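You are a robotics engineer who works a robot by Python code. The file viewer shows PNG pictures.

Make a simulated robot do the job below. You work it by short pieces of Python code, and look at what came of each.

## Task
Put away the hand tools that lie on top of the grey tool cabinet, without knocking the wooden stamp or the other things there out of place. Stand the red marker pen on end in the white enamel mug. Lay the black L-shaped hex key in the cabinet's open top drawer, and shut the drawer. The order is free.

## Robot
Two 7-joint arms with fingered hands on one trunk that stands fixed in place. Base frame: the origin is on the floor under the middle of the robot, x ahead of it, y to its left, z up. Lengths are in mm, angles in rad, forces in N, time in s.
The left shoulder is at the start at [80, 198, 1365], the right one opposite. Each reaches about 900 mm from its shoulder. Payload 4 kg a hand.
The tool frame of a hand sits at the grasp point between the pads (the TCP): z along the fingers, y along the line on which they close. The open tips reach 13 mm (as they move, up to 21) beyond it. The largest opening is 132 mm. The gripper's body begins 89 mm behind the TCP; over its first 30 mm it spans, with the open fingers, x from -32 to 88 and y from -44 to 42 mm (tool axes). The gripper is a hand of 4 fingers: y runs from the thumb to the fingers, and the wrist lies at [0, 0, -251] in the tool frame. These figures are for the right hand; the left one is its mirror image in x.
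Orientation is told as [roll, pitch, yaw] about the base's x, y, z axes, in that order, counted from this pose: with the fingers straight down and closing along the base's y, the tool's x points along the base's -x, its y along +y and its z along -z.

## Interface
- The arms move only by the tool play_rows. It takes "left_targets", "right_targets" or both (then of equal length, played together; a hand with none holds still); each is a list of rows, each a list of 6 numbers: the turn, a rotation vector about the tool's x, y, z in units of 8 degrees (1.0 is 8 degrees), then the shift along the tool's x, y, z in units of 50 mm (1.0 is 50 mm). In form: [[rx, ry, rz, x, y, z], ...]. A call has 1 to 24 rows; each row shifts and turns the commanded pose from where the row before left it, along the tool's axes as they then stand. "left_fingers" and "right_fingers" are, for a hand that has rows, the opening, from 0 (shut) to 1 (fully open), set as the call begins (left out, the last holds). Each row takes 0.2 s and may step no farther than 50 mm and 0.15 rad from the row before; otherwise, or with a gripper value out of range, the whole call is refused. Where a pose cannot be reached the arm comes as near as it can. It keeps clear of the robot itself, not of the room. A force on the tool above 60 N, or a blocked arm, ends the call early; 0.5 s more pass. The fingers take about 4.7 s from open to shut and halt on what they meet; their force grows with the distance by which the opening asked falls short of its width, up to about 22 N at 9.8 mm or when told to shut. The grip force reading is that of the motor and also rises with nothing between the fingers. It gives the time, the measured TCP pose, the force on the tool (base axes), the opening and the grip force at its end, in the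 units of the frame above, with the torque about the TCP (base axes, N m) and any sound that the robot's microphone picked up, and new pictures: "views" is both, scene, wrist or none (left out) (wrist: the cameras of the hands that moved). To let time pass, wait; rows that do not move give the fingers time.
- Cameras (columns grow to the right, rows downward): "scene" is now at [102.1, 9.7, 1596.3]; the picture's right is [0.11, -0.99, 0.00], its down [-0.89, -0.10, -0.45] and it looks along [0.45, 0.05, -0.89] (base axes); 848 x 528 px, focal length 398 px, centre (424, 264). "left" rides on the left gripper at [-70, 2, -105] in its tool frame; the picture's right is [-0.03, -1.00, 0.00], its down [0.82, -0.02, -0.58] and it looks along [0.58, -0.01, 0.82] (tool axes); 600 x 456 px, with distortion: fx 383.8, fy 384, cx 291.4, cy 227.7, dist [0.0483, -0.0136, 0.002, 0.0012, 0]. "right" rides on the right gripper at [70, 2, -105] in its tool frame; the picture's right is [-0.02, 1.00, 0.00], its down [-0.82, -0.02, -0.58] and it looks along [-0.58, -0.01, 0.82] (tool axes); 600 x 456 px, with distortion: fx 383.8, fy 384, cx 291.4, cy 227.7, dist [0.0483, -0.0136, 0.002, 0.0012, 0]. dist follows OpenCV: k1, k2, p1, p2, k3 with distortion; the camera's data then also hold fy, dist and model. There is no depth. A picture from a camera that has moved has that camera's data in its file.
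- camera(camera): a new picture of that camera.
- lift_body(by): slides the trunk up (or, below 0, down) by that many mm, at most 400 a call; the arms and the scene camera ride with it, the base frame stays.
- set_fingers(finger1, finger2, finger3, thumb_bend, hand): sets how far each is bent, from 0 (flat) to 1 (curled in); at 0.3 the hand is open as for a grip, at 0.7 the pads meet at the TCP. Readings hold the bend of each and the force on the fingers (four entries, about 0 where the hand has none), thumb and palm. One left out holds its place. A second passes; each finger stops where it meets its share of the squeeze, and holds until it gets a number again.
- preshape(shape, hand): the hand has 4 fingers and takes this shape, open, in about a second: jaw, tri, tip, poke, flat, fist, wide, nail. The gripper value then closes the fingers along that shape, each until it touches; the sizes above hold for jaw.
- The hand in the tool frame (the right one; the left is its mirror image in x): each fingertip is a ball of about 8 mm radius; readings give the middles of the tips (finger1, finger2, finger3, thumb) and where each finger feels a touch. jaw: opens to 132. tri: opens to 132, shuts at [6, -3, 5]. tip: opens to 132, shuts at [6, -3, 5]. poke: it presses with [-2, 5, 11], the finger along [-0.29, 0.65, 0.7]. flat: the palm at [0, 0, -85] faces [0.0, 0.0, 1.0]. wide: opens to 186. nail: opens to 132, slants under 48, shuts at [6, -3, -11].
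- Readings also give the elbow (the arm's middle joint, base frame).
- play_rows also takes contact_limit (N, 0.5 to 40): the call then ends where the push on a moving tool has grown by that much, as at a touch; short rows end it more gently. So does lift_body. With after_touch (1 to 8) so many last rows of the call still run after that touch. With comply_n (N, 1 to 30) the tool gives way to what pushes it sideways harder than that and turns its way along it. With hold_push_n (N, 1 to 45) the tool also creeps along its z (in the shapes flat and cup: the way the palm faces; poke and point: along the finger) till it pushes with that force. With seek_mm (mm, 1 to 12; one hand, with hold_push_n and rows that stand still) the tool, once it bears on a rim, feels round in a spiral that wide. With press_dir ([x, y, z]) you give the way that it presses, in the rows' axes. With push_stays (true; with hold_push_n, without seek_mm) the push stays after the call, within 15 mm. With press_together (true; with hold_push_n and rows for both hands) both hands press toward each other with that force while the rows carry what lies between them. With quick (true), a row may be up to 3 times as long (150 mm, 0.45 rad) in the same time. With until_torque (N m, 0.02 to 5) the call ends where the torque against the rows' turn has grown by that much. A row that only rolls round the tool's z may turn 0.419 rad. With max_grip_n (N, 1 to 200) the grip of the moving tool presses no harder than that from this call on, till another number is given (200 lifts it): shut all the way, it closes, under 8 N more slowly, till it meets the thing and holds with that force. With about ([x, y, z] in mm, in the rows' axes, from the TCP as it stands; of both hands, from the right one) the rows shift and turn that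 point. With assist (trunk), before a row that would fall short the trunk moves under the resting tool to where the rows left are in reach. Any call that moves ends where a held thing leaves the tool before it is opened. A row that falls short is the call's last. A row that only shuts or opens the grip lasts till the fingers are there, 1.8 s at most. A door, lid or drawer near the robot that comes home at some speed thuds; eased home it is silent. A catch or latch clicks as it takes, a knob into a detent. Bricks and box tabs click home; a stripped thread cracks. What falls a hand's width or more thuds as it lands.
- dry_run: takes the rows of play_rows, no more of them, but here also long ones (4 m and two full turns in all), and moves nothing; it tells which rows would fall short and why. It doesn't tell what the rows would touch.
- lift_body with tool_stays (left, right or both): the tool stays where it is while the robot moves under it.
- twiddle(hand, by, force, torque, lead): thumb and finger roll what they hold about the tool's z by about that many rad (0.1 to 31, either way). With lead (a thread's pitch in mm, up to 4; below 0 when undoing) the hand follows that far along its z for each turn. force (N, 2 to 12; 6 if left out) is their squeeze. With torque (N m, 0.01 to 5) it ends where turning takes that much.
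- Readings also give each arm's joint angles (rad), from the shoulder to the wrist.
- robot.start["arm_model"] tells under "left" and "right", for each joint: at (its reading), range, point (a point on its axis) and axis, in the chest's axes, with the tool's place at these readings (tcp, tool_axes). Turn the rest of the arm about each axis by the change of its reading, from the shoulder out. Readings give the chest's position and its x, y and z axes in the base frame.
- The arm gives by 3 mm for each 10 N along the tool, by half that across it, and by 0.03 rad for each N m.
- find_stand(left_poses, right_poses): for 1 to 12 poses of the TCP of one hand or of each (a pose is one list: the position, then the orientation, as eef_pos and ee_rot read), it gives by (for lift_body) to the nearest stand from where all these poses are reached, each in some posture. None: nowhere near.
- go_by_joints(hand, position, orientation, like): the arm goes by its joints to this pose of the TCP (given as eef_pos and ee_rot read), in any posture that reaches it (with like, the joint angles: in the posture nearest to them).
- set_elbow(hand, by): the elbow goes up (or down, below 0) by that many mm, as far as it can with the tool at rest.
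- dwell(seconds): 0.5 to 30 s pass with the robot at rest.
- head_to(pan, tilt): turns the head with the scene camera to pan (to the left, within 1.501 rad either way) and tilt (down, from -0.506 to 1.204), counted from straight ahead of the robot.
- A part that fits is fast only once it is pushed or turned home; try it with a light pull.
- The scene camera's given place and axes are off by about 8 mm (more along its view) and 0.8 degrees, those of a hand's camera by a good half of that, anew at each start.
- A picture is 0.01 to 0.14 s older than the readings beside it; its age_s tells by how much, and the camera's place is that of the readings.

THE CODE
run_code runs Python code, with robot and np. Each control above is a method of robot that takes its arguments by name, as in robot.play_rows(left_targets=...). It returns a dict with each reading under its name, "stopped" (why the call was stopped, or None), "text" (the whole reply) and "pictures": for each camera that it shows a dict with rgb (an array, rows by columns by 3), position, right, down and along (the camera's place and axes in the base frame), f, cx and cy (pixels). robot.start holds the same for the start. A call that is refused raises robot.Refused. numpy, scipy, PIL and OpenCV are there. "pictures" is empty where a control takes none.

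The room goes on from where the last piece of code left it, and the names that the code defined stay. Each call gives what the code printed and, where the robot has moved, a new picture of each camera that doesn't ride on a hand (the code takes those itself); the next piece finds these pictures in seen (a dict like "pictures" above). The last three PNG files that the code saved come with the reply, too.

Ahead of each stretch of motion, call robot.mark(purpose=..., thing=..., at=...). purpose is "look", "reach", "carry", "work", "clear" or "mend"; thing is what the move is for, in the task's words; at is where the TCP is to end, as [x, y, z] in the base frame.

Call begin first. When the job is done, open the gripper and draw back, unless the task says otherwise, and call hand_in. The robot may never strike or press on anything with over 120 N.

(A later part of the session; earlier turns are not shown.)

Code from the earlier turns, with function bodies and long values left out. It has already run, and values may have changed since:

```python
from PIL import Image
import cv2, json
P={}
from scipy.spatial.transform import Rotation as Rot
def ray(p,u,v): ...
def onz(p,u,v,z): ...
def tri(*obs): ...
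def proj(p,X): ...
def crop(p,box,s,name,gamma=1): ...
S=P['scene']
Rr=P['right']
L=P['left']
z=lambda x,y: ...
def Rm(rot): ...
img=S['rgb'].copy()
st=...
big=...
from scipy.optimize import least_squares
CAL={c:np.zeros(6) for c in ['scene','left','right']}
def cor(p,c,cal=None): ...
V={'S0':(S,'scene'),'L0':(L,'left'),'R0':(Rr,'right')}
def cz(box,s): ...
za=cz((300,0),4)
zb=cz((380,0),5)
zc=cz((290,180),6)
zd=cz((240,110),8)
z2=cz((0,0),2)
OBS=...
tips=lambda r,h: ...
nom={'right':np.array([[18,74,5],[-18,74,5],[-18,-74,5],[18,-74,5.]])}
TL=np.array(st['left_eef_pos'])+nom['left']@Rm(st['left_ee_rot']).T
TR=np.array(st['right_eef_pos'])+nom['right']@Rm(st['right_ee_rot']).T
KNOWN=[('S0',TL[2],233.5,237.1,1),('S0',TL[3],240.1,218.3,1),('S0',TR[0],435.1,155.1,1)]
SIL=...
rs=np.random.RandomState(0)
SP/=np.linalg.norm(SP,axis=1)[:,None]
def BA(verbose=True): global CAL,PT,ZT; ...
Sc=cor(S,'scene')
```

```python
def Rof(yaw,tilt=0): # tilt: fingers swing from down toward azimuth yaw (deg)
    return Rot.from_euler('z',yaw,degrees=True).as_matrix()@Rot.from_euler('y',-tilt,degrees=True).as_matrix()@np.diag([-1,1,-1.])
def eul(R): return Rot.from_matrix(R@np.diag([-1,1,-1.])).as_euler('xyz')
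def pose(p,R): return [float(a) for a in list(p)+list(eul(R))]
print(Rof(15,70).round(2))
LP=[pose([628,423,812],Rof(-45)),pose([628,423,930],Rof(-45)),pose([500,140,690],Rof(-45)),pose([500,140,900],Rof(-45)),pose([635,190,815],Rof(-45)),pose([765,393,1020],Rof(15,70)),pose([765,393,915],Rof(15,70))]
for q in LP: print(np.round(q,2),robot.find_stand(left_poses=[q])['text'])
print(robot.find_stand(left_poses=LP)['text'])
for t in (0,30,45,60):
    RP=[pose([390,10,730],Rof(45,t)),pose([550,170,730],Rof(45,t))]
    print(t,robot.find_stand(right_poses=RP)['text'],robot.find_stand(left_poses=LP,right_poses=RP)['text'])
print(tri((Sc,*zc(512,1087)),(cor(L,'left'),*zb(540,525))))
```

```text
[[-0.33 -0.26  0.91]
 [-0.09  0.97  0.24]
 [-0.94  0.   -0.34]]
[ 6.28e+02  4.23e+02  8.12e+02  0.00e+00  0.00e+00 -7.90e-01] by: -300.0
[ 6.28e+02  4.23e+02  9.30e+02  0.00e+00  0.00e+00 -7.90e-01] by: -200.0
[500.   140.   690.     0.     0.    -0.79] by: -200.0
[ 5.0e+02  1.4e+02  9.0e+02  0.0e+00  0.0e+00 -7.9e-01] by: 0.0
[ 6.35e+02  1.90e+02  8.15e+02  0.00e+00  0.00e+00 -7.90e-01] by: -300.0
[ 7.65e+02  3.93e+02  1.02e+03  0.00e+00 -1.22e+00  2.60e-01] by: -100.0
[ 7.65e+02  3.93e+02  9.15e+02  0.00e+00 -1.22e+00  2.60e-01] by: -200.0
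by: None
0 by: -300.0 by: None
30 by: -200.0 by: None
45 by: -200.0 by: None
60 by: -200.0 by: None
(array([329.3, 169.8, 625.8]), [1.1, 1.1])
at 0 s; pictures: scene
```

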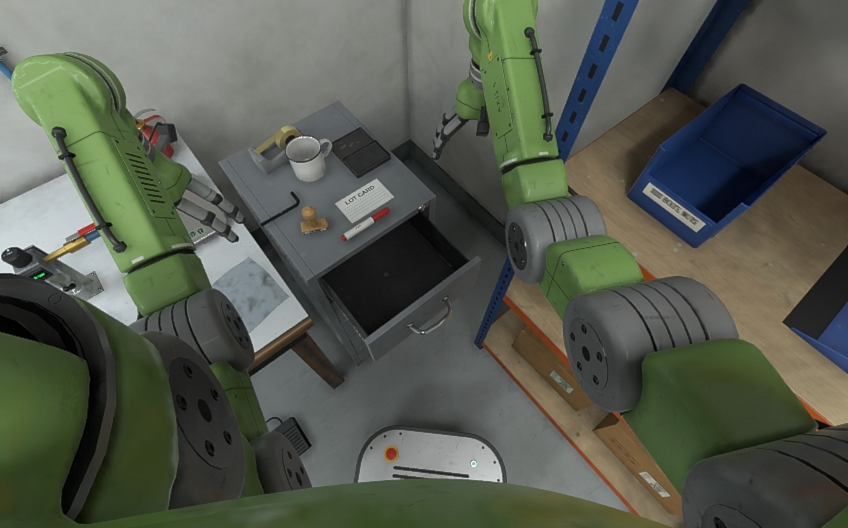

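```python
np.set_printoptions(suppress=True,linewidth=160)
AM=robot.start['arm_model']
CH0=np.array(st['chest position']);CA=np.array(st['chest axes']).T
def rod(a,t):
    K=np.array([[0,-a[2],a[1]],[a[2],0,-a[0]],[-a[1],a[0],0]]);return np.eye(3)+np.sin(t)*K+(1-np.cos(t))*K@K
def FK(h,q,dz=0):
    m=AM[h];R=np.eye(3);t=np.zeros(3);pts=[]
    for i in range(7):
        a=np.array(m['axis'][i]);a/=np.linalg.norm(a);p=np.array(m['point'][i])
        pts.append(R@p+t)
        Ri=rod(a,q[i]-m['at'][i]);t=t+R@(p-Ri@p);R=R@Ri
    c=CH0+[0,0,dz]
    return CA@(R@np.array(m['tcp'])+t)+c,CA@R@np.array(m['tool_axes']).T,np.array(pts)@CA.T+c
def IK(h,p,R,dz,q0):
    rg=np.array(AM[h]['range']);q0=np.clip(q0,rg[:,0]+1e-4,rg[:,1]-1e-4)
    def f(q):
        a,B,_=FK(h,q,dz);return np.concatenate([a-p,300*Rot.from_matrix(B@R.T).as_rotvec(),.5*(q-q0)])
    s=least_squares(f,q0,bounds=(rg[:,0],rg[:,1]),max_nfev=60)
    return s.x,np.linalg.norm(s.fun[:6])
print(FK('left',AM['left']['at']));print(FK('right',AM['right']['at']))
TP=[([628,423,812],Rof(-45)),([628,423,930],Rof(-45)),([500,140,660],Rof(-45)),([500,140,900],Rof(-45)),([635,190,815],Rof(-45)),([765,393,1020],Rof(15,70)),([765,393,915],Rof(15,70))]
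for dz in (-100,-150,-200,-250,-300,-350):
    print(dz,[round(IK('left',np.array(p),R,dz,np.array(AM['left']['at']))[1],1) for p,R in TP])
for p,R in TP:
    q,e=IK('left',np.array(p),R,-220,np.array(AM['left']['at']));print(q.round(2),round(e,1),FK('left',q,-220)[2][2:6].round(0).tolist())
```

```text
(array([ 420.07268,  443.9024 , 1059.20124]), array([[-1.00001276, -0.00069608,  0.00179944],
       [-0.00070552,  1.00000156,  0.00020184],
       [-0.00179964,  0.00020084, -1.00001456]]), array([[  79.80336,  198.35108, 1464.85252],
       [  79.82332,  198.3312 , 1364.85156],
       [  48.5742 ,  175.72256, 1201.36468],
       [ 187.72696,  276.37524, 1198.3542 ],
       [ 271.34372,  336.7262 , 1212.64776],
       [ 419.57644,  443.90348, 1310.50496],
       [ 419.6804 ,  443.9196 , 1240.504  ]]))
(array([ 632.95732,  -18.31264, 1059.06044]), array([[-1.00001336, -0.00059552,  0.00199936],
       [-0.00060576,  1.00000184,  0.00040192],
       [-0.00199976,  0.00040056, -1.00001536]]), array([[  79.96028, -196.7494 , 1464.92664],
       [  79.97992, -196.6694 , 1364.82556],
       [ 214.40972, -153.32388, 1274.09632],
       [ 360.6772 , -106.15684, 1197.32948],
       [ 458.70628,  -74.49976, 1211.91716],
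       [ 632.46112,  -18.41156, 1310.36428],
       [ 632.66508,  -18.3954 , 1240.36304]]))
-100 [np.float64(0.0), np.float64(0.0), np.float64(79.0), np.float64(0.0), np.float64(21.1), np.float64(263.0), np.float64(310.3)]
-150 [np.float64(0.0), np.float64(0.0), np.float64(49.4), np.float64(0.0), np.float64(0.0), np.float64(243.2), np.float64(286.9)]
-200 [np.float64(0.0), np.float64(0.0), np.float64(17.1), np.float64(14.6), np.float64(0.0), np.float64(225.3), np.float64(265.1)]
-250 [np.float64(0.0), np.float64(0.0), np.float64(0.0), np.float64(44.5), np.float64(0.0), np.float64(209.5), np.float64(245.1)]
-300 [np.float64(0.0), np.float64(0.0), np.float64(0.0), np.float64(62.6), np.float64(0.0), np.float64(196.0), np.float64(227.0)]
-350 [np.float64(0.0), np.float64(0.0), np.float64(0.0), np.float64(83.2), np.float64(0.0), np.float64(184.9), np.float64(211.0)]
[0.39 0.76 0.62 0.43 2.32 2.27 2.71] 0.0 [[187.0, 242.0, 1023.0], [346.0, 307.0, 1027.0], [441.0, 347.0, 1015.0], [628.0, 423.0, 1063.0]]
[0.39 0.92 0.73 0.33 2.07 2.61 2.46] 0.0 [[204.0, 249.0, 1043.0], [356.0, 311.0, 1093.0], [452.0, 351.0, 1099.0], [628.0, 423.0, 1181.0]]
[-0.14  0.39 -0.21  1.78  2.09  2.59  3.  ] 3.8 [[143.0, 190.0, 989.0], [208.0, 181.0, 831.0], [311.0, 167.0, 835.0], [501.0, 141.0, 914.0]]
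[-0.14 -0.07  1.66  0.5   1.84  2.86  2.77] 27.4 [[67.0, 200.0, 977.0], [233.0, 177.0, 1016.0], [335.0, 163.0, 1032.0], [514.0, 138.0, 1134.0]]
[-0.02  0.52  0.84  0.55  2.19  2.46  2.99] 0.0 [[163.0, 197.0, 999.0], [335.0, 195.0, 999.0], [439.0, 193.0, 998.0], [635.0, 190.0, 1066.0]]
[ 0.31  1.05 -0.21  2.05  1.83  2.86  3.  ] 218.7 [[218.0, 242.0, 1061.0], [360.0, 287.0, 975.0], [417.0, 305.0, 1060.0], [467.0, 321.0, 1261.0]]
[ 0.34  0.91 -0.21  2.07  1.9   2.86  3.  ] 256.9 [[205.0, 243.0, 1042.0], [333.0, 289.0, 937.0], [398.0, 312.0, 1015.0], [468.0, 337.0, 1209.0]]
at 0 s; pictures: none, as the robot has not moved
```

```python
from scipy.spatial.transform import Slerp
def track(h,wps,dz,q,n=6):
    out=[];worst=0
    for (p0,R0),(p1,R1) in zip(wps[:-1],wps[1:]):
        sl=Slerp([0,1],Rot.from_matrix([R0,R1]))
        for t in np.linspace(0,1,n+1)[1:]:
            q,e=IK(h,np.array(p0)*(1-t)+np.array(p1)*t,sl(t).as_matrix(),dz,q);worst=max(worst,e)
        out.append((q.round(2).tolist(),round(float(e),1)))
    return round(float(worst),1),out
dz=-220
q0,_=IK('left',np.array([635,190,815]),Rof(-47),dz,np.array(AM['left']['at']))
for yaw in (-45,-30,-15,0):
  for tilt in (60,75,90):
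    w,o=track('left',[([635,190,815],Rof(-47)),([635,190,900],Rof(-47)),([765,393,1020],Rof(yaw,tilt)),([765,393,915],Rof(yaw,tilt))],dz,q0)
    print(yaw,tilt,w,o[1:])
```

```text
-45 60 144.3 [([0.51, 1.27, -0.21, 1.28, 2.86, 2.51, 2.86], 123.0), ([0.49, 1.11, -0.21, 1.32, 2.86, 2.4, 2.86], 144.3)]
-45 75 210.7 [([0.54, 1.22, -0.21, 1.4, 2.86, 2.63, 2.83], 189.2), ([0.54, 1.08, -0.21, 1.42, 2.86, 2.55, 2.78], 210.7)]
-45 90 271.5 [([0.63, 1.25, -0.21, 1.28, 2.86, 2.86, 2.51], 255.0), ([0.67, 1.15, -0.21, 1.14, 2.86, 2.86, 2.25], 271.5)]
-30 60 140.9 [([0.51, 1.22, -0.21, 1.39, 2.86, 2.42, 3.0], 118.9), ([0.5, 1.05, -0.21, 1.44, 2.86, 2.31, 3.0], 140.9)]
-30 75 206.6 [([0.53, 1.16, -0.21, 1.55, 2.86, 2.49, 3.0], 184.2), ([0.51, 1.0, -0.21, 1.59, 2.86, 2.38, 3.0], 206.6)]
-30 90 275.0 [([0.54, 1.12, -0.21, 1.68, 2.86, 2.54, 3.0], 252.7), ([0.52, 0.96, -0.21, 1.71, 2.86, 2.43, 3.0], 275.0)]
-15 60 168.2 [([0.55, 1.19, -0.21, 1.44, 2.86, 2.41, 3.0], 150.2), ([0.54, 1.02, -0.21, 1.5, 2.86, 2.31, 3.0], 168.2)]
-15 75 222.7 [([0.56, 1.12, -0.21, 1.61, 2.86, 2.44, 3.0], 202.3), ([0.54, 0.96, -0.21, 1.65, 2.86, 2.34, 3.0], 222.7)]
-15 90 284.0 [([0.56, 1.08, -0.21, 1.75, 2.86, 2.46, 3.0], 262.4), ([0.54, 0.92, -0.21, 1.78, 2.86, 2.36, 3.0], 284.0)]
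0 60 206.1 [([0.4, 1.11, -0.21, 1.84, 2.1, 2.86, 3.0], 169.9), ([0.41, 0.97, -0.21, 1.89, 2.12, 2.86, 3.0], 206.1)]
0 75 258.0 [([0.4, 1.06, -0.21, 2.01, 2.13, 2.86, 3.0], 221.1), ([0.43, 0.92, -0.21, 2.04, 2.17, 2.86, 3.0], 258.0)]
0 90 313.6 [([0.39, 1.02, -0.21, 2.16, 2.13, 2.86, 3.0], 276.3), ([0.43, 0.89, -0.21, 2.17, 2.19, 2.86, 3.0], 313.6)]
at 0 s; pictures: none, as the robot has not moved
```

```python
def sols(h,p,R,dz,seeds=None):
    rg=np.array(AM[h]['range']);out=[]
    for q5 in (-2,-.5,1,2.4):
      for q6 in (-1.5,1.5):
        for q7 in (-2,2):
          q,e=IK(h,np.array(p),R,dz,np.array([.3,.5,.5,.9,q5,q6,q7]))
          if e<1 and not any(np.abs(q[4:]-o[4:]).max()<.9 for o in out): out.append(q)
    return out
for cam in (1,-1):
  for yaw in (-20,15,45,70):
    for tilt in (60,80):
        R=Rof(yaw,tilt)@(np.eye(3) if cam==1 else np.diag([-1,-1,1.]))
        print(cam,yaw,tilt,[s.round(2).tolist() for s in sols('left',[765,393,930],R,-220)])
```

```text
1 -20 60 [[0.51, 0.47, 1.0, 0.36, -2.71, 1.34, -2.89], [0.51, 0.6, 0.48, 0.94, 1.2, -1.51, 1.21]]
1 -20 80 [[0.55, 0.44, 0.51, 0.9, -2.3, 1.18, -3.0], [0.55, 0.54, 0.24, 1.11, 1.46, -1.2, 0.85], [0.55, 0.34, 1.14, 0.11, -2.09, 1.07, 3.0]]
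1 15 60 [[0.28, 0.31, 0.73, 1.07, 0.37, -1.25, 1.89], [0.28, 0.4, 0.51, 1.25, 2.8, 1.31, -1.96]]
1 15 80 [[0.28, 0.2, 0.54, 1.26, 0.22, -0.7, 1.71]]
1 45 60 [[0.08, 0.46, 0.68, 0.88, -0.26, -1.4, 2.66], [0.08, 0.55, 0.44, 1.09, 2.08, 1.46, -1.34]]
1 45 80 [[0.04, 0.35, 0.55, 1.01, -0.75, -1.04, 2.82], [0.04, 0.38, 0.47, 1.07, 1.84, 1.05, -0.9]]
1 70 60 [[-0.02, 0.91, 0.45, 0.38, -0.49, -1.64, -2.96], [-0.02, 0.97, 0.17, 0.69, 1.65, 1.71, -0.91]]
1 70 80 [[-0.06, 0.86, 0.34, 0.38, -0.94, -1.54, -2.75], [-0.06, 0.91, 0.12, 0.62, 1.32, 1.55, -0.59]]
-1 -20 60 [[0.51, 0.56, 0.58, 0.84, 1.19, -1.48, -1.96], [0.51, 0.47, 0.92, 0.47, -2.74, 1.37, 0.27]]
-1 -20 80 [[0.55, 0.45, 0.47, 0.93, -2.31, 1.18, 0.15], [0.55, 0.5, 0.35, 1.03, 1.47, -1.19, -2.32]]
-1 15 60 [[0.28, 0.29, 0.79, 1.02, 0.36, -1.23, -1.25], [0.28, 0.42, 0.48, 1.27, 2.79, 1.32, 1.18]]
-1 15 80 [[0.28, 0.18, 0.58, 1.23, 0.22, -0.69, -1.43]]
-1 45 60 [[0.08, 0.48, 0.62, 0.93, -0.25, -1.41, -0.49], [0.08, 0.51, 0.53, 1.01, 2.08, 1.44, 1.82]]
-1 45 80 [[0.04, 0.4, 0.42, 1.11, -0.73, -1.06, -0.34], [0.04, 0.32, 0.62, 0.94, 1.82, 1.03, 2.29]]
-1 70 60 [[-0.02, 0.94, 0.26, 0.6, -0.46, -1.69, 0.14], [-0.02, 0.95, 0.24, 0.62, 1.65, 1.7, 2.25]]
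-1 70 80 [[-0.06, 0.91, 0.1, 0.64, -0.91, -1.55, 0.32], [-0.06, 0.89, 0.19, 0.56, 1.31, 1.55, 2.57]]
at 0 s; pictures: none, as the robot has not moved
```

```python
U=np.array([1,-1,0])/2**.5;W=np.array([1,1,0])/2**.5;EZ=np.array([0,0,1.])
uw=lambda X:np.round([X@U,X@W,X[2]],1)
def xyz(u,w,z): return u*U+w*W+z*EZ
def onp(p,u,v,n,c):
    o,d=ray(p,u,v);return o+d*(c-o@n)/(d@n)
Lc=cor(L,'left')
X=tri((Sc,*zc(468,932)),(Lc,*zb(785,600)));print('side top',uw(X[0]),X[1])
print('floor',uw(onp(Lc,*zb(675,390),W,364.4)),uw(onp(Lc,*zb(1100,60),W,364.4)))
zs=X[0][2]
a=onz(Sc,*zc(1070,488),zs);print('right wall',uw(a),uw(onz(Sc,*zc(785,197),zs)))
print(uw(onp(Sc,*zc(975,520),U,a@U)),uw(onp(Sc,*zc(715,255),U,a@U)))
print('handle feet',uw(onp(Sc,*zc(720,872),W,352)),uw(onp(Sc,*zc(933,710),W,352)))
zh=onp(Sc,*zc(720,872),W,352)[2];print('bar',uw(onz(Sc,*zc(800,915),zh)),uw(onz(Sc,*zc(880,880),zh)),uw(onz(Sc,*zc(958,795),zh)))
print('front',uw(onz(Sc,*zc(462,986),775)),uw(onz(Sc,*zc(1147,474),775)),'cab',uw(onz(Sc,*zc(100,610),ZT)),uw(PT['FR']))
rim=[(367,325),(400,255),(460,217),(530,206),(600,225),(640,285),(615,355),(560,400),(490,416),(420,402),(380,368)]
def circ(Pn):
    A=np.c_[2*Pn[:,:2],np.ones(len(Pn))];s=np.linalg.lstsq(A,(Pn[:,:2]**2).sum(1),rcond=None)[0];return s[:2].round(1),np.sqrt(s[2]+s[0]**2+s[1]**2).round(1)
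for h in (70,80,90,100): print(h,circ(np.array([onz(Sc,*zd(*q),ZT+h) for q in rim])))
print('base',circ(np.array([onz(Sc,*zd(*q),ZT+2) for q in [(445,525),(480,558),(550,575),(620,558),(670,515),(690,460)]])))
print('stamp',uw(onz(Sc,*zd(596,905),ZT+22)),[uw(onz(Sc,*zd(552,822),ZT+h)) for h in (50,60,70,80)])
dz=-150
q=np.array(AM['left']['at'])
for p,R in [(xyz(145,743,920),Rof(-45)),(xyz(145,743,800),Rof(-45)),(xyz(145,743,900),Rof(-45)),(xyz(280,455,860),Rof(-70)),(xyz(280,455,650),Rof(-70)),(xyz(280,455,650),Rof(-90)),(xyz(240,585,810),Rof(-47)),([765,393,1000],Rof(50,70)@np.diag([-1,-1,1.])),([765,393,905],Rof(50,70)@np.diag([-1,-1,1.]))]:
    q,e=IK('left',np.array(p),R,dz,q);print(q.round(2),round(e,1),[uw(a).round(0).tolist() for a in FK('left',q,dz)[2][3:6]])
```

```text
side top [125.5 375.1 752.8] [1.7, 1.7]
floor [152.9 364.4 630.5] [259.8 364.4 624.6]
right wall [425.7 375.6 752.8] [424.5 561.  752.8]
[425.7 425.8 649.1] [425.7 619.6 638. ]
handle feet [224.8 352.  696.3] [336.1 352.  697.5]
bar [238.7 318.  696.3] [272.7 309.4 696.3] [320.4 317.4 696.3]
front [112.3 352.7 775. ] [444.3 353.6 775. ] cab [ 87.  547.6 801.3] [466.9 551.  801.3]
70 (array([774.6, 398.4]), np.float64(42.7))
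80 (array([765.4, 393.3]), np.float64(42.2))
90 (array([756.3, 388.1]), np.float64(41.6))
100 (array([747.1, 382.9]), np.float64(41.0))
base (array([767.3, 395.8]), np.float64(41.2))
stamp [179.8 656.1 823.3] [array([180.5, 668.4, 851.3]), array([178.9, 660.7, 861.3]), array([177.3, 652.9, 871.3]), array([175.7, 645.2, 881.3])]
[0.39 0.79 0.67 0.41 2.24 2.39 2.63] 0.0 [[28.0, 464.0, 1115.0], [68.0, 560.0, 1109.0], [145.0, 743.0, 1171.0]]
[0.39 0.77 0.41 0.48 2.46 2.03 2.86] 0.0 [[26.0, 460.0, 1062.0], [65.0, 552.0, 1034.0], [145.0, 743.0, 1051.0]]
[0.39 0.77 0.68 0.37 2.3  2.3  2.7 ] 0.0 [[27.0, 462.0, 1110.0], [67.0, 558.0, 1100.0], [145.0, 743.0, 1151.0]]
[-0.17 -0.12  1.35  0.74  2.09  2.59  2.6 ] 0.0 [[39.0, 284.0, 1026.0], [124.0, 344.0, 1031.0], [280.0, 455.0, 1111.0]]
[-0.17  0.15  0.37  1.11  2.49  1.99  3.  ] 0.0 [[30.0, 278.0, 921.0], [111.0, 335.0, 890.0], [280.0, 455.0, 901.0]]
[-0.17  0.14  0.39  1.09  2.49  1.98  2.66] 0.0 [[30.0, 278.0, 922.0], [111.0, 335.0, 891.0], [280.0, 455.0, 901.0]]
[0.09 0.29 0.68 0.95 2.16 2.49 2.82] 0.0 [[49.0, 356.0, 989.0], [115.0, 436.0, 989.0], [240.0, 585.0, 1061.0]]
[0.03 0.44 0.62 0.87 1.87 1.28 2.12] 0.0 [[78.0, 367.0, 1012.0], [150.0, 443.0, 1013.0], [284.0, 584.0, 1086.0]]
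[0.03 0.45 0.45 0.81 1.8  1.13 2.4 ] 0.0 [[72.0, 361.0, 987.0], [142.0, 434.0, 964.0], [284.0, 584.0, 991.0]]
at 0 s; pictures: none, as the robot has not moved
```

```python
from scipy.interpolate import PchipInterpolator
last=robot.start
def cur(h): return np.array(last[h+'_eef_pos'],float),Rm(last[h+'_ee_rot'])
def torows(p,R,poses):
    rows=[]
    for p1,R1 in poses:
        rows.append([float(a) for a in np.r_[Rot.from_matrix(R.T@R1).as_rotvec()/np.radians(8),R.T@(p1-p)/50]]);p,R=p1,R1
    return rows
def path(start,wps,step=35,rstep=.12,n=None,blend=40):
    """polyline through wps with rounded corners and eased ends"""
    K=[start]+[(np.array(p,float),R) for p,R in wps]
    d=[max(np.linalg.norm(b[0]-a[0]),Rot.from_matrix(a[1].T@b[1]).magnitude()*step/rstep,1e-3) for a,b in zip(K[:-1],K[1:])]
    s=np.r_[0,np.cumsum(d)];Ps=np.array([k[0] for k in K]);sl=Slerp(s,Rot.from_matrix([k[1] for k in K]))
    def at(x):
        b=min(blend,x,s[-1]-x);xs=np.clip(x+np.linspace(-b,b,15),0,s[-1])
        return np.array([np.interp(xs,s,Ps[:,i]).mean() for i in range(3)]),sl(xs).mean().as_matrix()
    if n is None: n=int(np.ceil(s[-1]/step))+2
    v=np.minimum(np.minimum(np.arange(n)+1,n-np.arange(n)),3.);x=np.minimum(np.cumsum(v)/v.sum(),1)*s[-1]
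    return [at(a) for a in x]
def show(r,h):
    print('t',r['time'],'stopped',r['stopped'],{k[len(h)+1:]:r[k] for k in r if k.startswith(h+'_')},'uw',uw(np.array(r[h+'_eef_pos'])))
    for l in r['text'].split('\n'):
        if not l.startswith(('left_','right_','time','chest axes','head','trunk')): print('  ',l)
def dry(h,wps,**k):
    rows=torows(*cur(h),path(cur(h),wps,**k));print(len(rows),robot.dry_run(**{h+'_targets':rows})['text'])
def go(h,wps,fingers=None,views='wrist',step=35,rstep=.12,n=None,blend=40,**kw):
    global last
    rows=torows(*cur(h),path(cur(h),wps,step,rstep,n,blend))
    a={h+'_targets':rows,'views':views,**kw}
    if fingers is not None:a[h+'_fingers']=fingers
    last=robot.play_rows(**a);show(last,h);return last
def keep(name,h,fn=None,s=2,gamma=.8):
    p=robot.camera(camera=h)['pictures'][h];V[name]=(p,h)
    if fn: crop(p,(0,0,p['rgb'].shape[1],p['rgb'].shape[0]),s,fn,gamma)
    return p
tgt=xyz(146,743,1040)
dry('left',[(tgt,Rof(-45))])
```

```text
9 every row is in reach
left fingertips at the last pose, as now bent (base frame): [[693.0, 461.0, 1036.0], [668.0, 486.0, 1036.0], [563.0, 382.0, 1035.0], [588.0, 356.0, 1035.0]]
at 0 s; pictures: scene
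```

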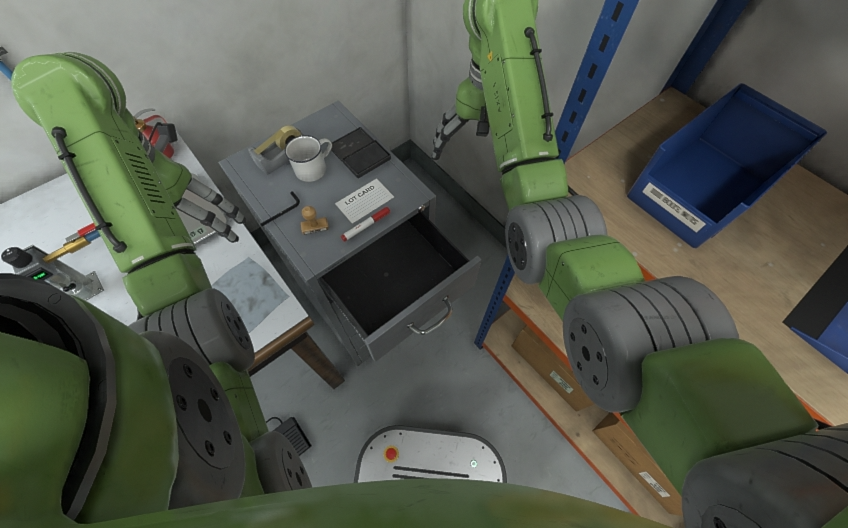

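```python
robot.mark(purpose='reach',thing='black L-shaped hex key',at=[626,425,812])
last=robot.preshape(shape='nail',hand='left');show(last,'left')
go('left',[(xyz(146,743,1058),Rof(-45))],fingers=0.55)
keep('L1','left','a.png')
print({k:v for k,v in V['L1'][0].items() if k!='rgb'})
```

```text
t 0.9 stopped None {'eef_pos': [423.1, 444.2, 1058.2], 'ee_rot': [-0.002, 0.002, 0.0], 'force': [0.9, 0.3, 0.2], 'moment': [-0.02, 0.06, -0.03], 'finger_gap': 131.8, 'finger_force': 0.1, 'shape': 'nail', 'bend': [0.3, 0.3, 0.3, 0.3], 'finger forces': [0.1, 0.0, 0.1, 0.0, 0.0, 0.0], 'fingertips': [[-18.0, 74.0, 4.8], [17.9, 74.5, 4.4], [18.0, -74.7, 5.5], [-18.3, -74.4, 5.5]], 'joint angles': [0.625, -0.229, 1.573, 0.717, 1.847, 2.862, 2.791], 'elbow': [191.1, 275.6, 1195.7]} uw [ -14.9  613.3 1058.2]
   chest position: [3.6, 2.4, 1364.7]
t 3.9 stopped None {'eef_pos': [626.8, 422.7, 1058.5], 'ee_rot': [0.004, -0.007, -0.784], 'force': [0.6, -1.4, 0.0], 'moment': [0.03, 0.01, 0.03], 'finger_gap': 71.9, 'finger_force': 0.1, 'shape': 'nail', 'bend': [0.48, 0.48, 0.48, 0.48], 'finger forces': [0.1, 0.0, 0.0, 0.1, 0.1, 0.0], 'fingertips': [[-17.2, 44.3, 4.8], [17.5, 43.8, 5.1], [17.6, -43.8, 5.7], [-17.8, -44.8, 5.2]], 'joint angles': [0.391, 0.738, 0.684, 0.469, 2.232, 2.407, 2.625], 'elbow': [344.6, 307.7, 1249.5]} uw [ 144.3  742.1 1058.5]
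   left joints allow a turn about the tool's z of: [5.76, -0.524]
   chest position: [4.3, 1.7, 1364.6]
{'position': array([ 676.4,  373.9, 1163.5]), 'right': array([-0.6865, -0.7272, -0.0018]), 'down': array([-0.5973,  0.5623,  0.5719]), 'along': array([-0.4148,  0.3937, -0.8204]), 'f': 383.8, 'cx': 291.4, 'cy': 227.7, 'fy': 384.0, 'dist': array([ 0.0483, -0.0136,  0.002 ,  0.0012,  0.    ]), 'model': 'radial', 'age_s': 0.046}
at 4 s; pictures: scene, a.png
```

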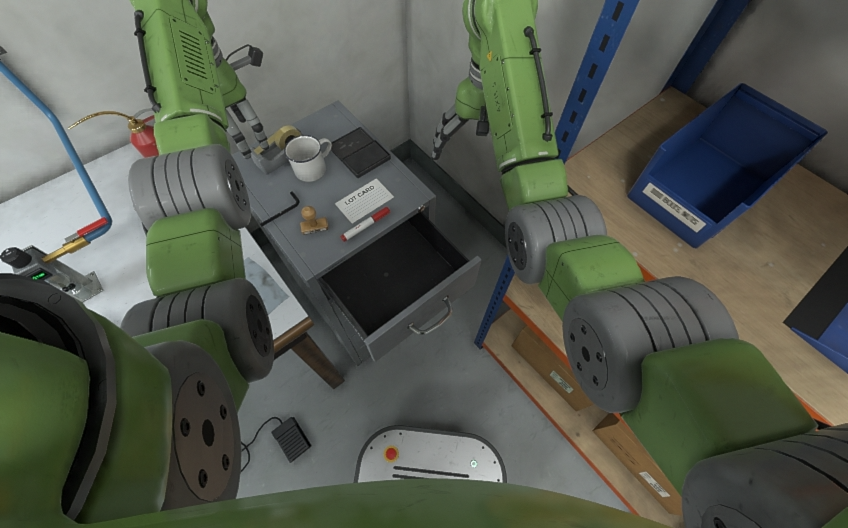

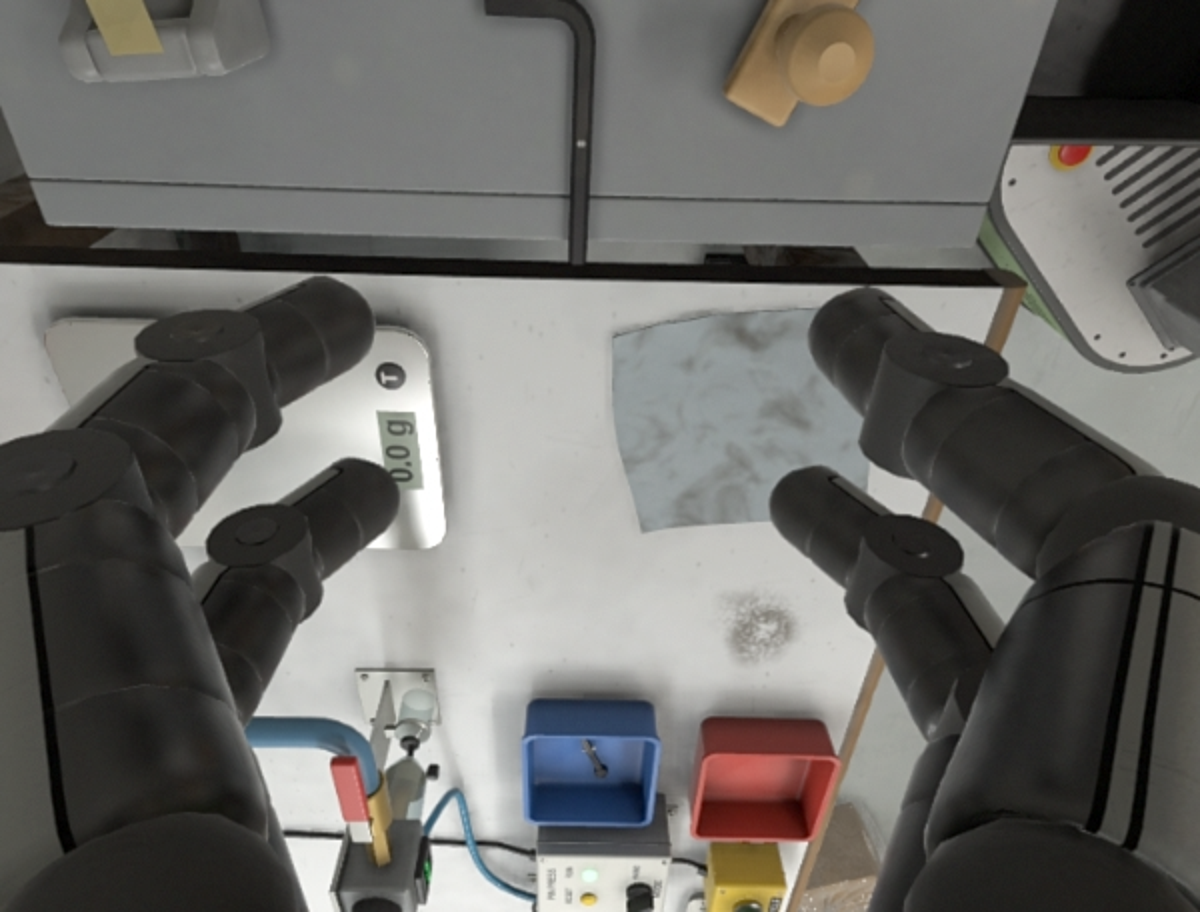

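```python
last=robot.lift_body(by=-150);show(last,'left');print(last['right_eef_pos'],last['right_force'])
keep('L2','left','a.png');keep('S2','scene','b.png')
print({k:v for k,v in V['S2'][0].items() if k!='rgb'})
```

```text
t 6.2 stopped None {'eef_pos': [627.3, 422.6, 909.2], 'ee_rot': [0.005, 0.002, -0.784], 'force': [-0.3, 1.0, 0.0], 'moment': [0.02, 0.01, 0.02], 'finger_gap': 71.9, 'finger_force': 0.1, 'shape': 'nail', 'bend': [0.48, 0.48, 0.48, 0.48], 'finger forces': [0.1, 0.0, 0.0, 0.0, 0.0, 0.1], 'fingertips': [[-17.2, 44.3, 4.8], [17.5, 43.8, 5.1], [17.6, -43.8, 5.7], [-17.8, -44.8, 5.2]], 'joint angles': [0.389, 0.738, 0.691, 0.456, 2.231, 2.398, 2.632], 'elbow': [343.0, 305.7, 1099.7]} uw [144.7 742.4 909.2]
   chest position: [4.8, 1.4, 1215.8]
[635.8, -17.5, 906.8] [0.3, 0.1, 0.6]
{'position': array([ 102.8,    9.6, 1447.1]), 'right': array([ 0.1141, -0.9935,  0.0009]), 'down': array([-0.8854, -0.1021, -0.4535]), 'along': array([ 0.4506,  0.051 , -0.8913]), 'f': 398.1, 'cx': 424.0, 'cy': 264.0, 'age_s': 0.041}
at 6 s; pictures: scene, a.png, b.png
```

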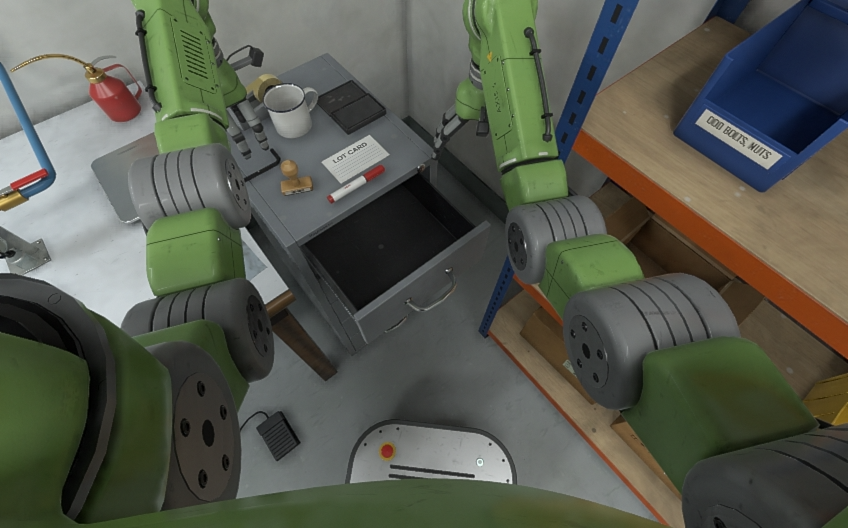

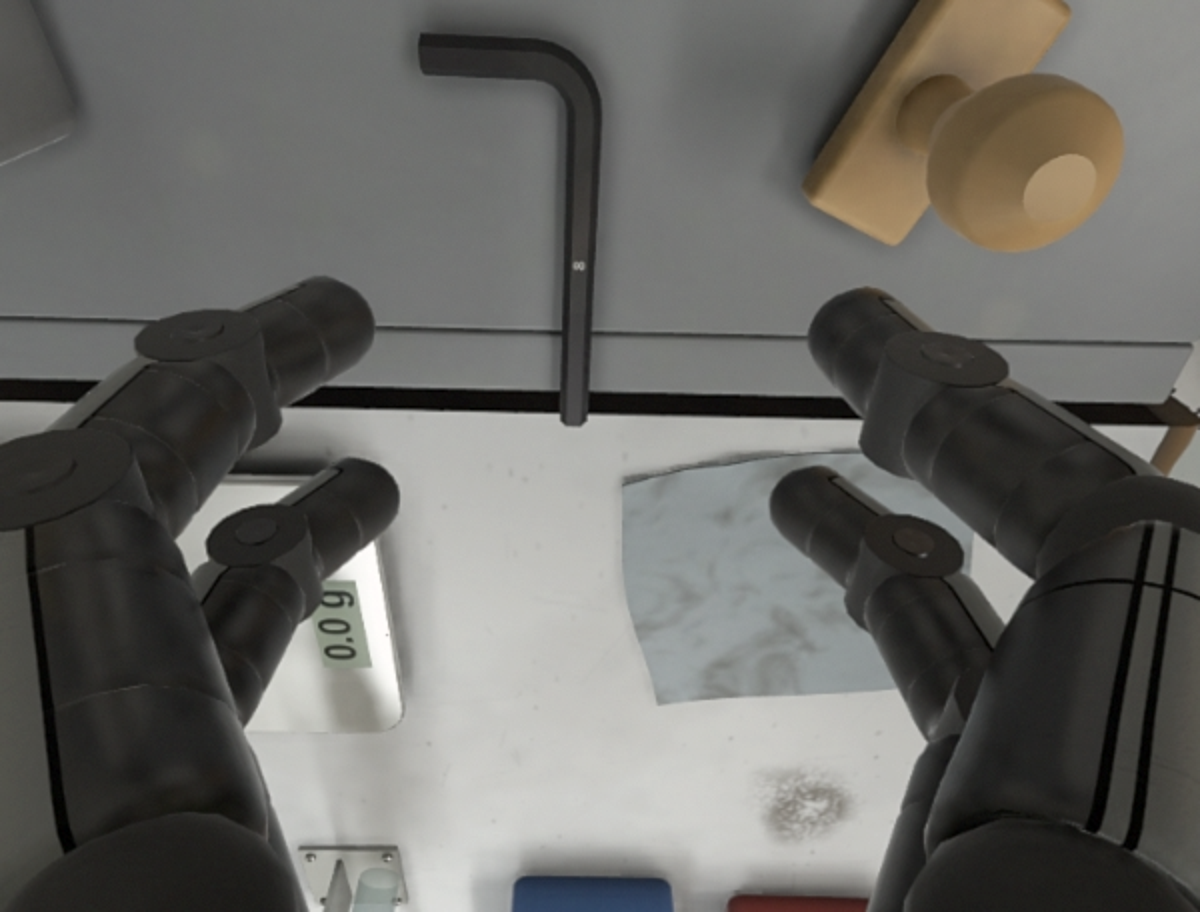

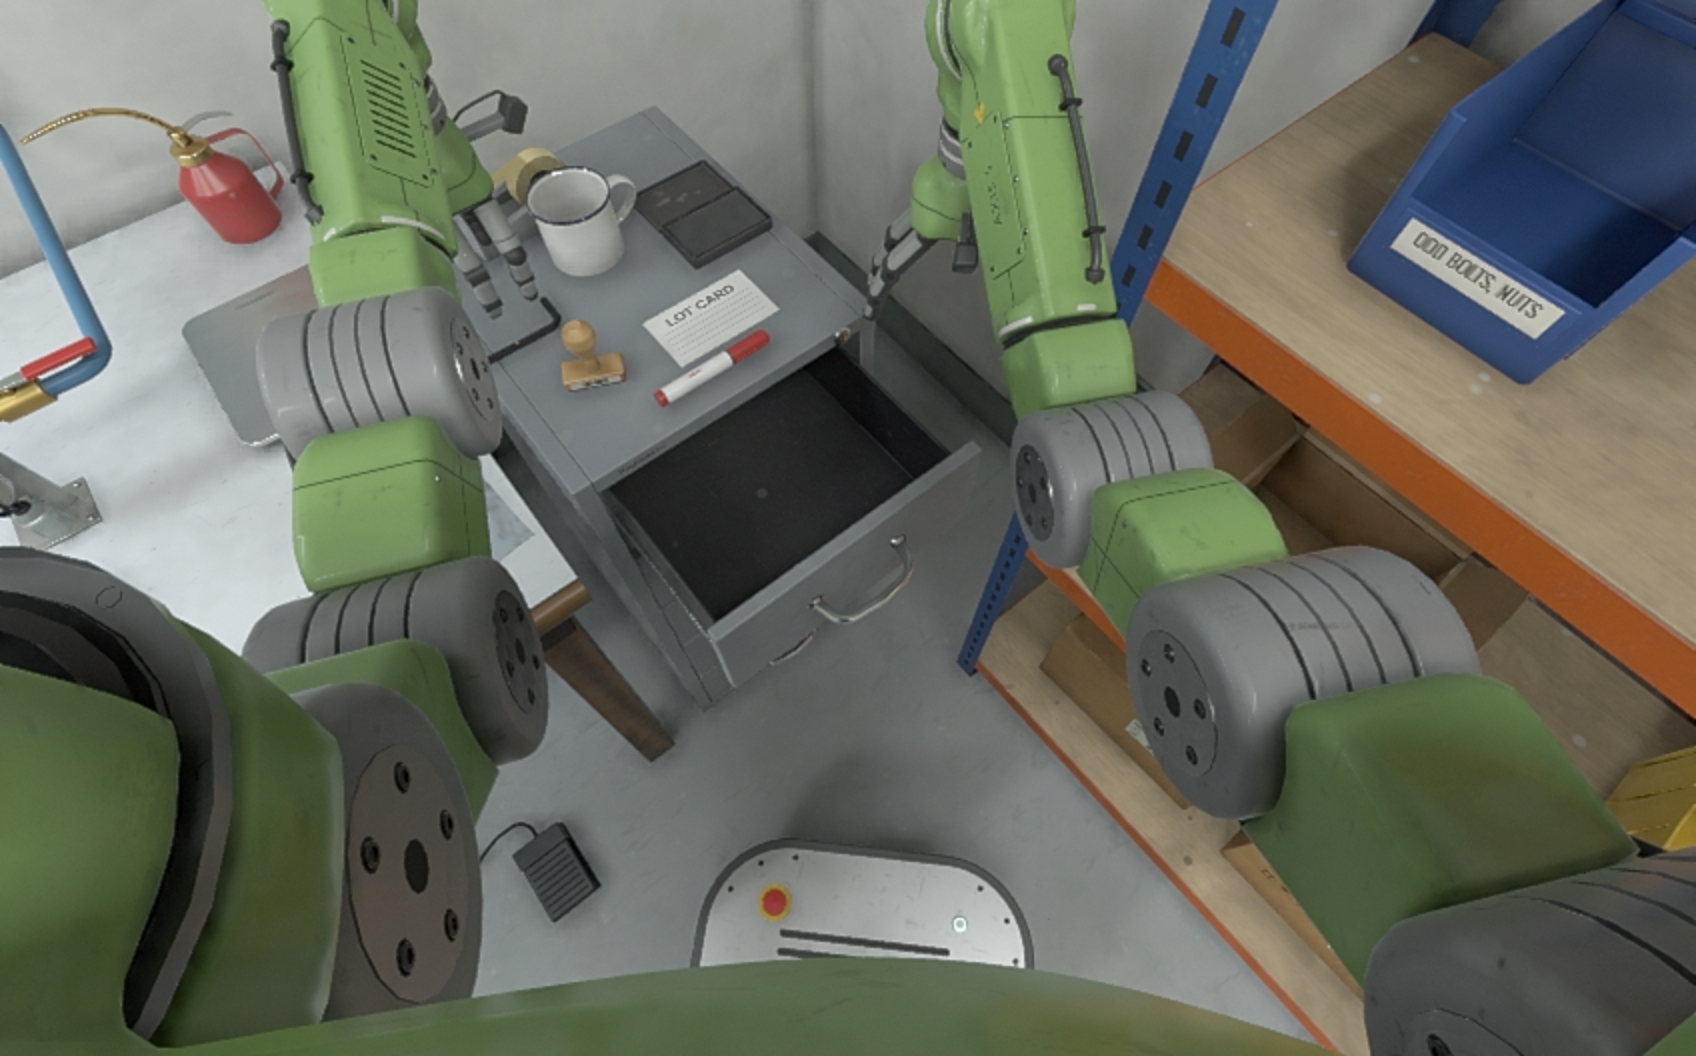

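```python
OBS.update({
'eight':(0,[('S0',*zd(326,822)),('L1',*z2(581,143.5)),('L2',*z2(579,266))]),
'hexshort':(0,[('S0',*zd(414,657)),('L1',*z2(486,4)),('L2',*z2(420,54))]),
'hexlong':(0,[('S0',*zd(171,920)),('L1',*z2(576,263)),('L2',*z2(573,424))]),
'stamptop':(0,[('S0',*zd(541,792)),('L1',*z2(837,61)),('L2',*z2(1060,187))]),
'FLin':(1,[('S0',*zc(151,573)),('L1',*z2(987,205)),('L2',*z2(1191,344))]),
'FL':(1,[('S0',*zc(100,610)),('L1',*z2(974,247)),('L2',*z2(1162,405)),('S2',*z2(577,494))]),
'BL':(1,[('S0',*z(75,330)),('L1',*z2(47,224))]),
'spot':(0,[('S0',*zc(578,567)),('S2',*z2(762,493))]),
})
OBS['cardFR'][1].append(('S2',*z2(779,309)));OBS['estop'][1].append(('S2',*z2(774,901)));OBS['pwr'][1].append(('S2',*z2(960,924)))
BA()
for n in ['eight','hexshort','hexlong','stamptop','FL','BL','spot','ring']: print(n,uw(PT[n]))
C=cor(*V['L2'])
for q in [(584,120),(581,200),(578,266),(573,424),(540,58)]: print(uw(onz(C,*z2(*q),ZT+4)))
```

```text
FR [722.7  59.9 799.7] [[0.2, -0.1], [0.4, -0.3]]
FRin [707.8  75.1 799.7] [[-0.0, 0.2], [0.0, 0.4]]
cardFR [706.9 164.9 799.8] [[-0.3, 0.2], [-0.2, 0.8], [0.1, 0.3]]
lock [685.2  92.2 791.2] [[0.1, 0.1], [0.2, 0.1]]
ring [626.2 203.8 811.7] [[-0.1, -0.1], [-0.2, -0.2]]
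tablec [387.4 318.7 748.7] [[-0.0, 0.0], [0.1, -0.1]]
tablec2 [375.5 305.5 738.8] [[-0.0, 0.0], [0.0, -0.0]]
cloth [430.1 374.2 750.5] [[0.3, -0.2], [-0.6, 0.5]]
drFL [330.7 169.6 778.1] [[0.4, -0.4], [-0.9, 0.8]]
drFLb [339.1 177.9 776.5] [[0.2, -0.2], [-0.5, 0.4]]
estop [146.4 128.4 258.9] [[-0.3, -0.4], [0.2, -0.1], [0.2, 0.3]]
pwr [ 146.1 -125.4  251.2] [[0.0, -0.2], [0.3, -0.2], [-0.1, 0.2]]
skirt [1610.9  259.5  100.8] [[0.0, 0.0], [0.0, 0.1]]
eight [621.4 429.3 810.5] [[0.5, -0.0], [0.6, 0.5], [-0.7, 0.3]]
hexshort [686.4 420.9 809.3] [[0.1, 0.0], [0.3, -0.5], [-0.2, 0.4]]
hexlong [582.8 468.5 808.1] [[-0.2, -0.0], [1.0, -0.2], [-0.4, -0.2]]
stamptop [592.6 338.1 879.6] [[0.2, -0.2], [0.6, 0.5], [-0.3, -0.1]]
FLin [468.2 311.4 799.7] [[-0.2, 0.0], [-0.1, -0.5], [0.2, 0.1]]
FL [452.6 325.2 799.6] [[0.6, -0.5], [0.3, 0.2], [0.8, -1.7], [-1.5, 0.5]]
BL [767.8 643.7 799.7] [[0.1, 0.3], [-0.4, 0.0]]
spot [566.3 176.7 639.2] [[-0.0, 0.0], [0.0, -0.0]]
known [-0.9 -0.2]
known [-0.4  0.4]
known [1.  0.2]
sil [-0.4 -0.7 -0.9 -1.7  1.4  0.4  1.   2.   0.2  0.7  0.5 -2.5 -1.  -1.7  0.   1.3]
ZT 799.7 +- 1.3 cost 24.606231555117393 {'scene': (array([-14.6,  -0.9, -11.6]), array([1.01, 0.26, 0.29])), 'left': (array([-1.5, -0.9, -8.3]), array([-0.21,  0.07, -0.01])), 'right': (array([1.8, 0.8, 3. ]), array([-0.57,  0.09,  0.22]))}
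eight [135.8 743.  810.5]
hexshort [187.7 782.9 809.3]
hexlong [ 80.8 743.4 808.1]
stamptop [180.  658.1 879.6]
FL [ 90.  550.  799.6]
BL [ 87.7 998.1 799.7]
spot [275.5 525.4 639.2]
ring [298.7 586.9 811.7]
[173.1 742.3 803.7]
[152.4 742.5 803.7]
[133.2 742.8 803.7]
[ 77.8 743.1 803.7]
[187.2 753.8 803.7]
at 6 s; pictures: none, as the robot has not moved
```

```python
go('left',[(xyz(144,743.5,850),Rof(-45))],fingers=0.145,n=7)
keep('L3','left','a.png')
print([uw(t) for t in tips(last,'left')])
```

```text
t 8.0 stopped None {'eef_pos': [628.9, 421.7, 850.2], 'ee_rot': [-0.006, -0.006, -0.783], 'force': [0.5, -0.6, 0.6], 'moment': [-0.01, -0.03, 0.0], 'finger_gap': 18.6, 'finger_force': 0.0, 'shape': 'nail', 'bend': [0.71, 0.71, 0.71, 0.53], 'finger forces': [0.0, 0.1, 0.0, 0.0, 0.0, 0.0], 'fingertips': [[-19.0, 16.2, -10.6], [18.1, 16.2, -10.7], [18.1, -16.0, -11.6], [-17.2, -17.0, -11.0]], 'joint angles': [0.393, 0.73, 0.525, 0.534, 2.344, 2.243, 2.735], 'elbow': [337.4, 308.0, 1071.6]} uw [146.5 742.9 850.2]
   left joints allow a turn about the tool's z of: [5.76, -0.349]
   chest position: [5.0, 1.4, 1215.8]
[array([165.4, 759.2, 860.8]), array([128.3, 759.1, 860.7]), array([128.4, 726.9, 861.8]), array([163.7, 726. , 861.4])]
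at 8 s; pictures: scene, a.png
```

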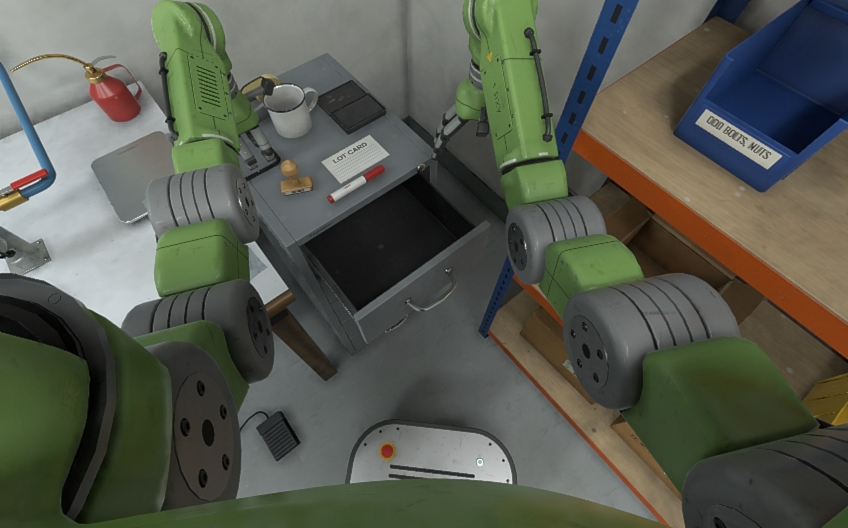

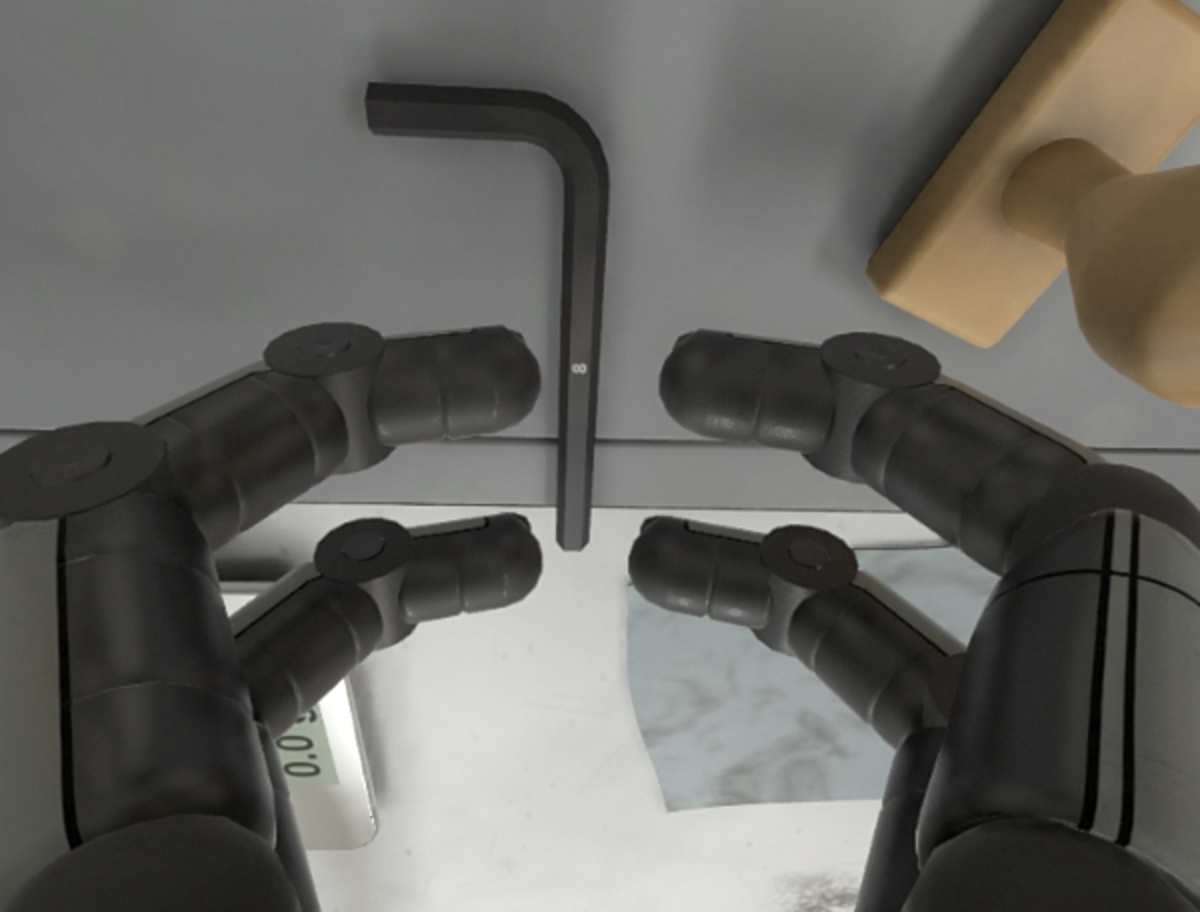

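```python
OBS['eight'][1].append(('L3',*z2(579,368.5)));OBS['hexshort'][1].append(('L3',*z2(367,108)));OBS['hexlong'][1].append(('L3',*z2(572,548)))
p,R=cur('left')
T3=p+np.array([[-18,16.4,-11],[18,16.4,-11],[18,-16.4,-11],[-18,-16.4,-11]])@R.T
SIL+=[('L3',T3[0],'r',541),('L3',T3[1],'r',542),('L3',T3[2],'l',629),('L3',T3[3],'l',659)]
BA(False)
for n in ['eight','hexshort','hexlong','stamptop']: print(n,uw(PT[n]))
C=cor(*V['L3'])
for q in [(586,190),(579,368),(573,540)]: print(uw(onz(C,*z2(*q),PT['eight'][2]-4)))
n=R[:,0]
for q in [(60,465),(322,350),(882,358),(1150,510)]: print('joint',(R.T@(onp(C,*z2(*q),n,p@n-28)-p)).round(1))
for q,x in [((541,380),-18),((659,385),-18),((542,562),18),((629,565),18)]: print('tip',(R.T@(onp(C,*z2(*q),n,p@n+x)-p)).round(1))
```

```text
ZT 799.0 +- 1.2 cost 29.45032289660271 {'scene': (array([-14.1,  -0.6, -11.7]), array([1.03, 0.22, 0.29])), 'left': (array([-2.2, -0.7, -8.2]), array([-0.14,  0.06, -0.08])), 'right': (array([1.9, 0.7, 3. ]), array([-0.6 ,  0.07,  0.23]))}
eight [135.7 744.1 809.2]
hexshort [187.9 784.3 808. ]
hexlong [ 80.6 744.5 807.3]
stamptop [180.  658.7 879.2]
[173.8 743.9 805.2]
[133.8 744.3 805.2]
[ 81.6 744.6 805.2]
joint [-28.   51.2 -50.6]
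joint [-28.   33.5 -26.3]
joint [-28.  -35.5 -24.9]
joint [-28.  -51.  -53.8]
tip [-18.    7.4 -14.9]
tip [-18.   -9.4 -15.5]
tip [ 18.    7.5 -14.1]
tip [ 18.   -7.4 -14.4]
at 8 s; pictures: none, as the robot has not moved
```

```python
go('left',[(xyz(142,744.6,803),Rof(-45))],n=5,views='none')
last=robot.play_rows(left_targets=[[0]*6]*4,hold_push_n=3,views='wrist');show(last,'left')
keep('L4','left','a.png')
```

```text
t 9.4 stopped None {'eef_pos': [625.6, 426.6, 801.0], 'ee_rot': [-0.002, 0.003, -0.789], 'force': [0.8, 0.3, -0.6], 'moment': [0.01, 0.04, -0.04], 'finger_gap': 19.0, 'finger_force': 0.3, 'shape': 'nail', 'bend': [0.7, 0.7, 0.7, 0.53], 'finger forces': [0.0, 0.0, 0.1, 0.0, 0.0, 0.0], 'fingertips': [[-18.4, 16.7, -11.5], [18.6, 16.4, -11.6], [18.2, -17.0, -10.1], [-17.2, -17.0, -11.0]], 'joint angles': [0.398, 0.742, 0.396, 0.56, 2.426, 2.093, 2.81], 'elbow': [339.6, 303.7, 1054.4]} uw [140.7 744.  801. ]
   left joints allow a turn about the tool's z of: [5.934, -0.175]
   chest position: [5.0, 1.4, 1215.8]
t 10.5 stopped None {'eef_pos': [625.6, 427.1, 797.5], 'ee_rot': [0.001, 0.002, -0.794], 'force': [-0.3, -0.6, 0.6], 'mean force': [0.31, -0.01, -0.06], 'moment': [-0.02, 0.03, 0.03], 'finger_gap': 19.0, 'finger_force': 0.0, 'shape': 'nail', 'bend': [0.7, 0.7, 0.7, 0.53], 'finger forces': [0.1, 0.0, 0.0, 0.0, 0.0, 0.1], 'fingertips': [[-18.4, 16.7, -11.5], [18.6, 16.4, -11.6], [18.2, -17.0, -10.1], [-17.2, -17.0, -11.0]], 'joint angles': [0.398, 0.745, 0.38, 0.56, 2.436, 2.075, 2.819], 'elbow': [339.3, 305.2, 1051.9]} uw [140.4 744.4 797.5]
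   left joints allow a turn about the tool's z of: [5.934, -0.175]
   chest position: [5.0, 1.3, 1215.8]
at 11 s; pictures: scene, a.png
```

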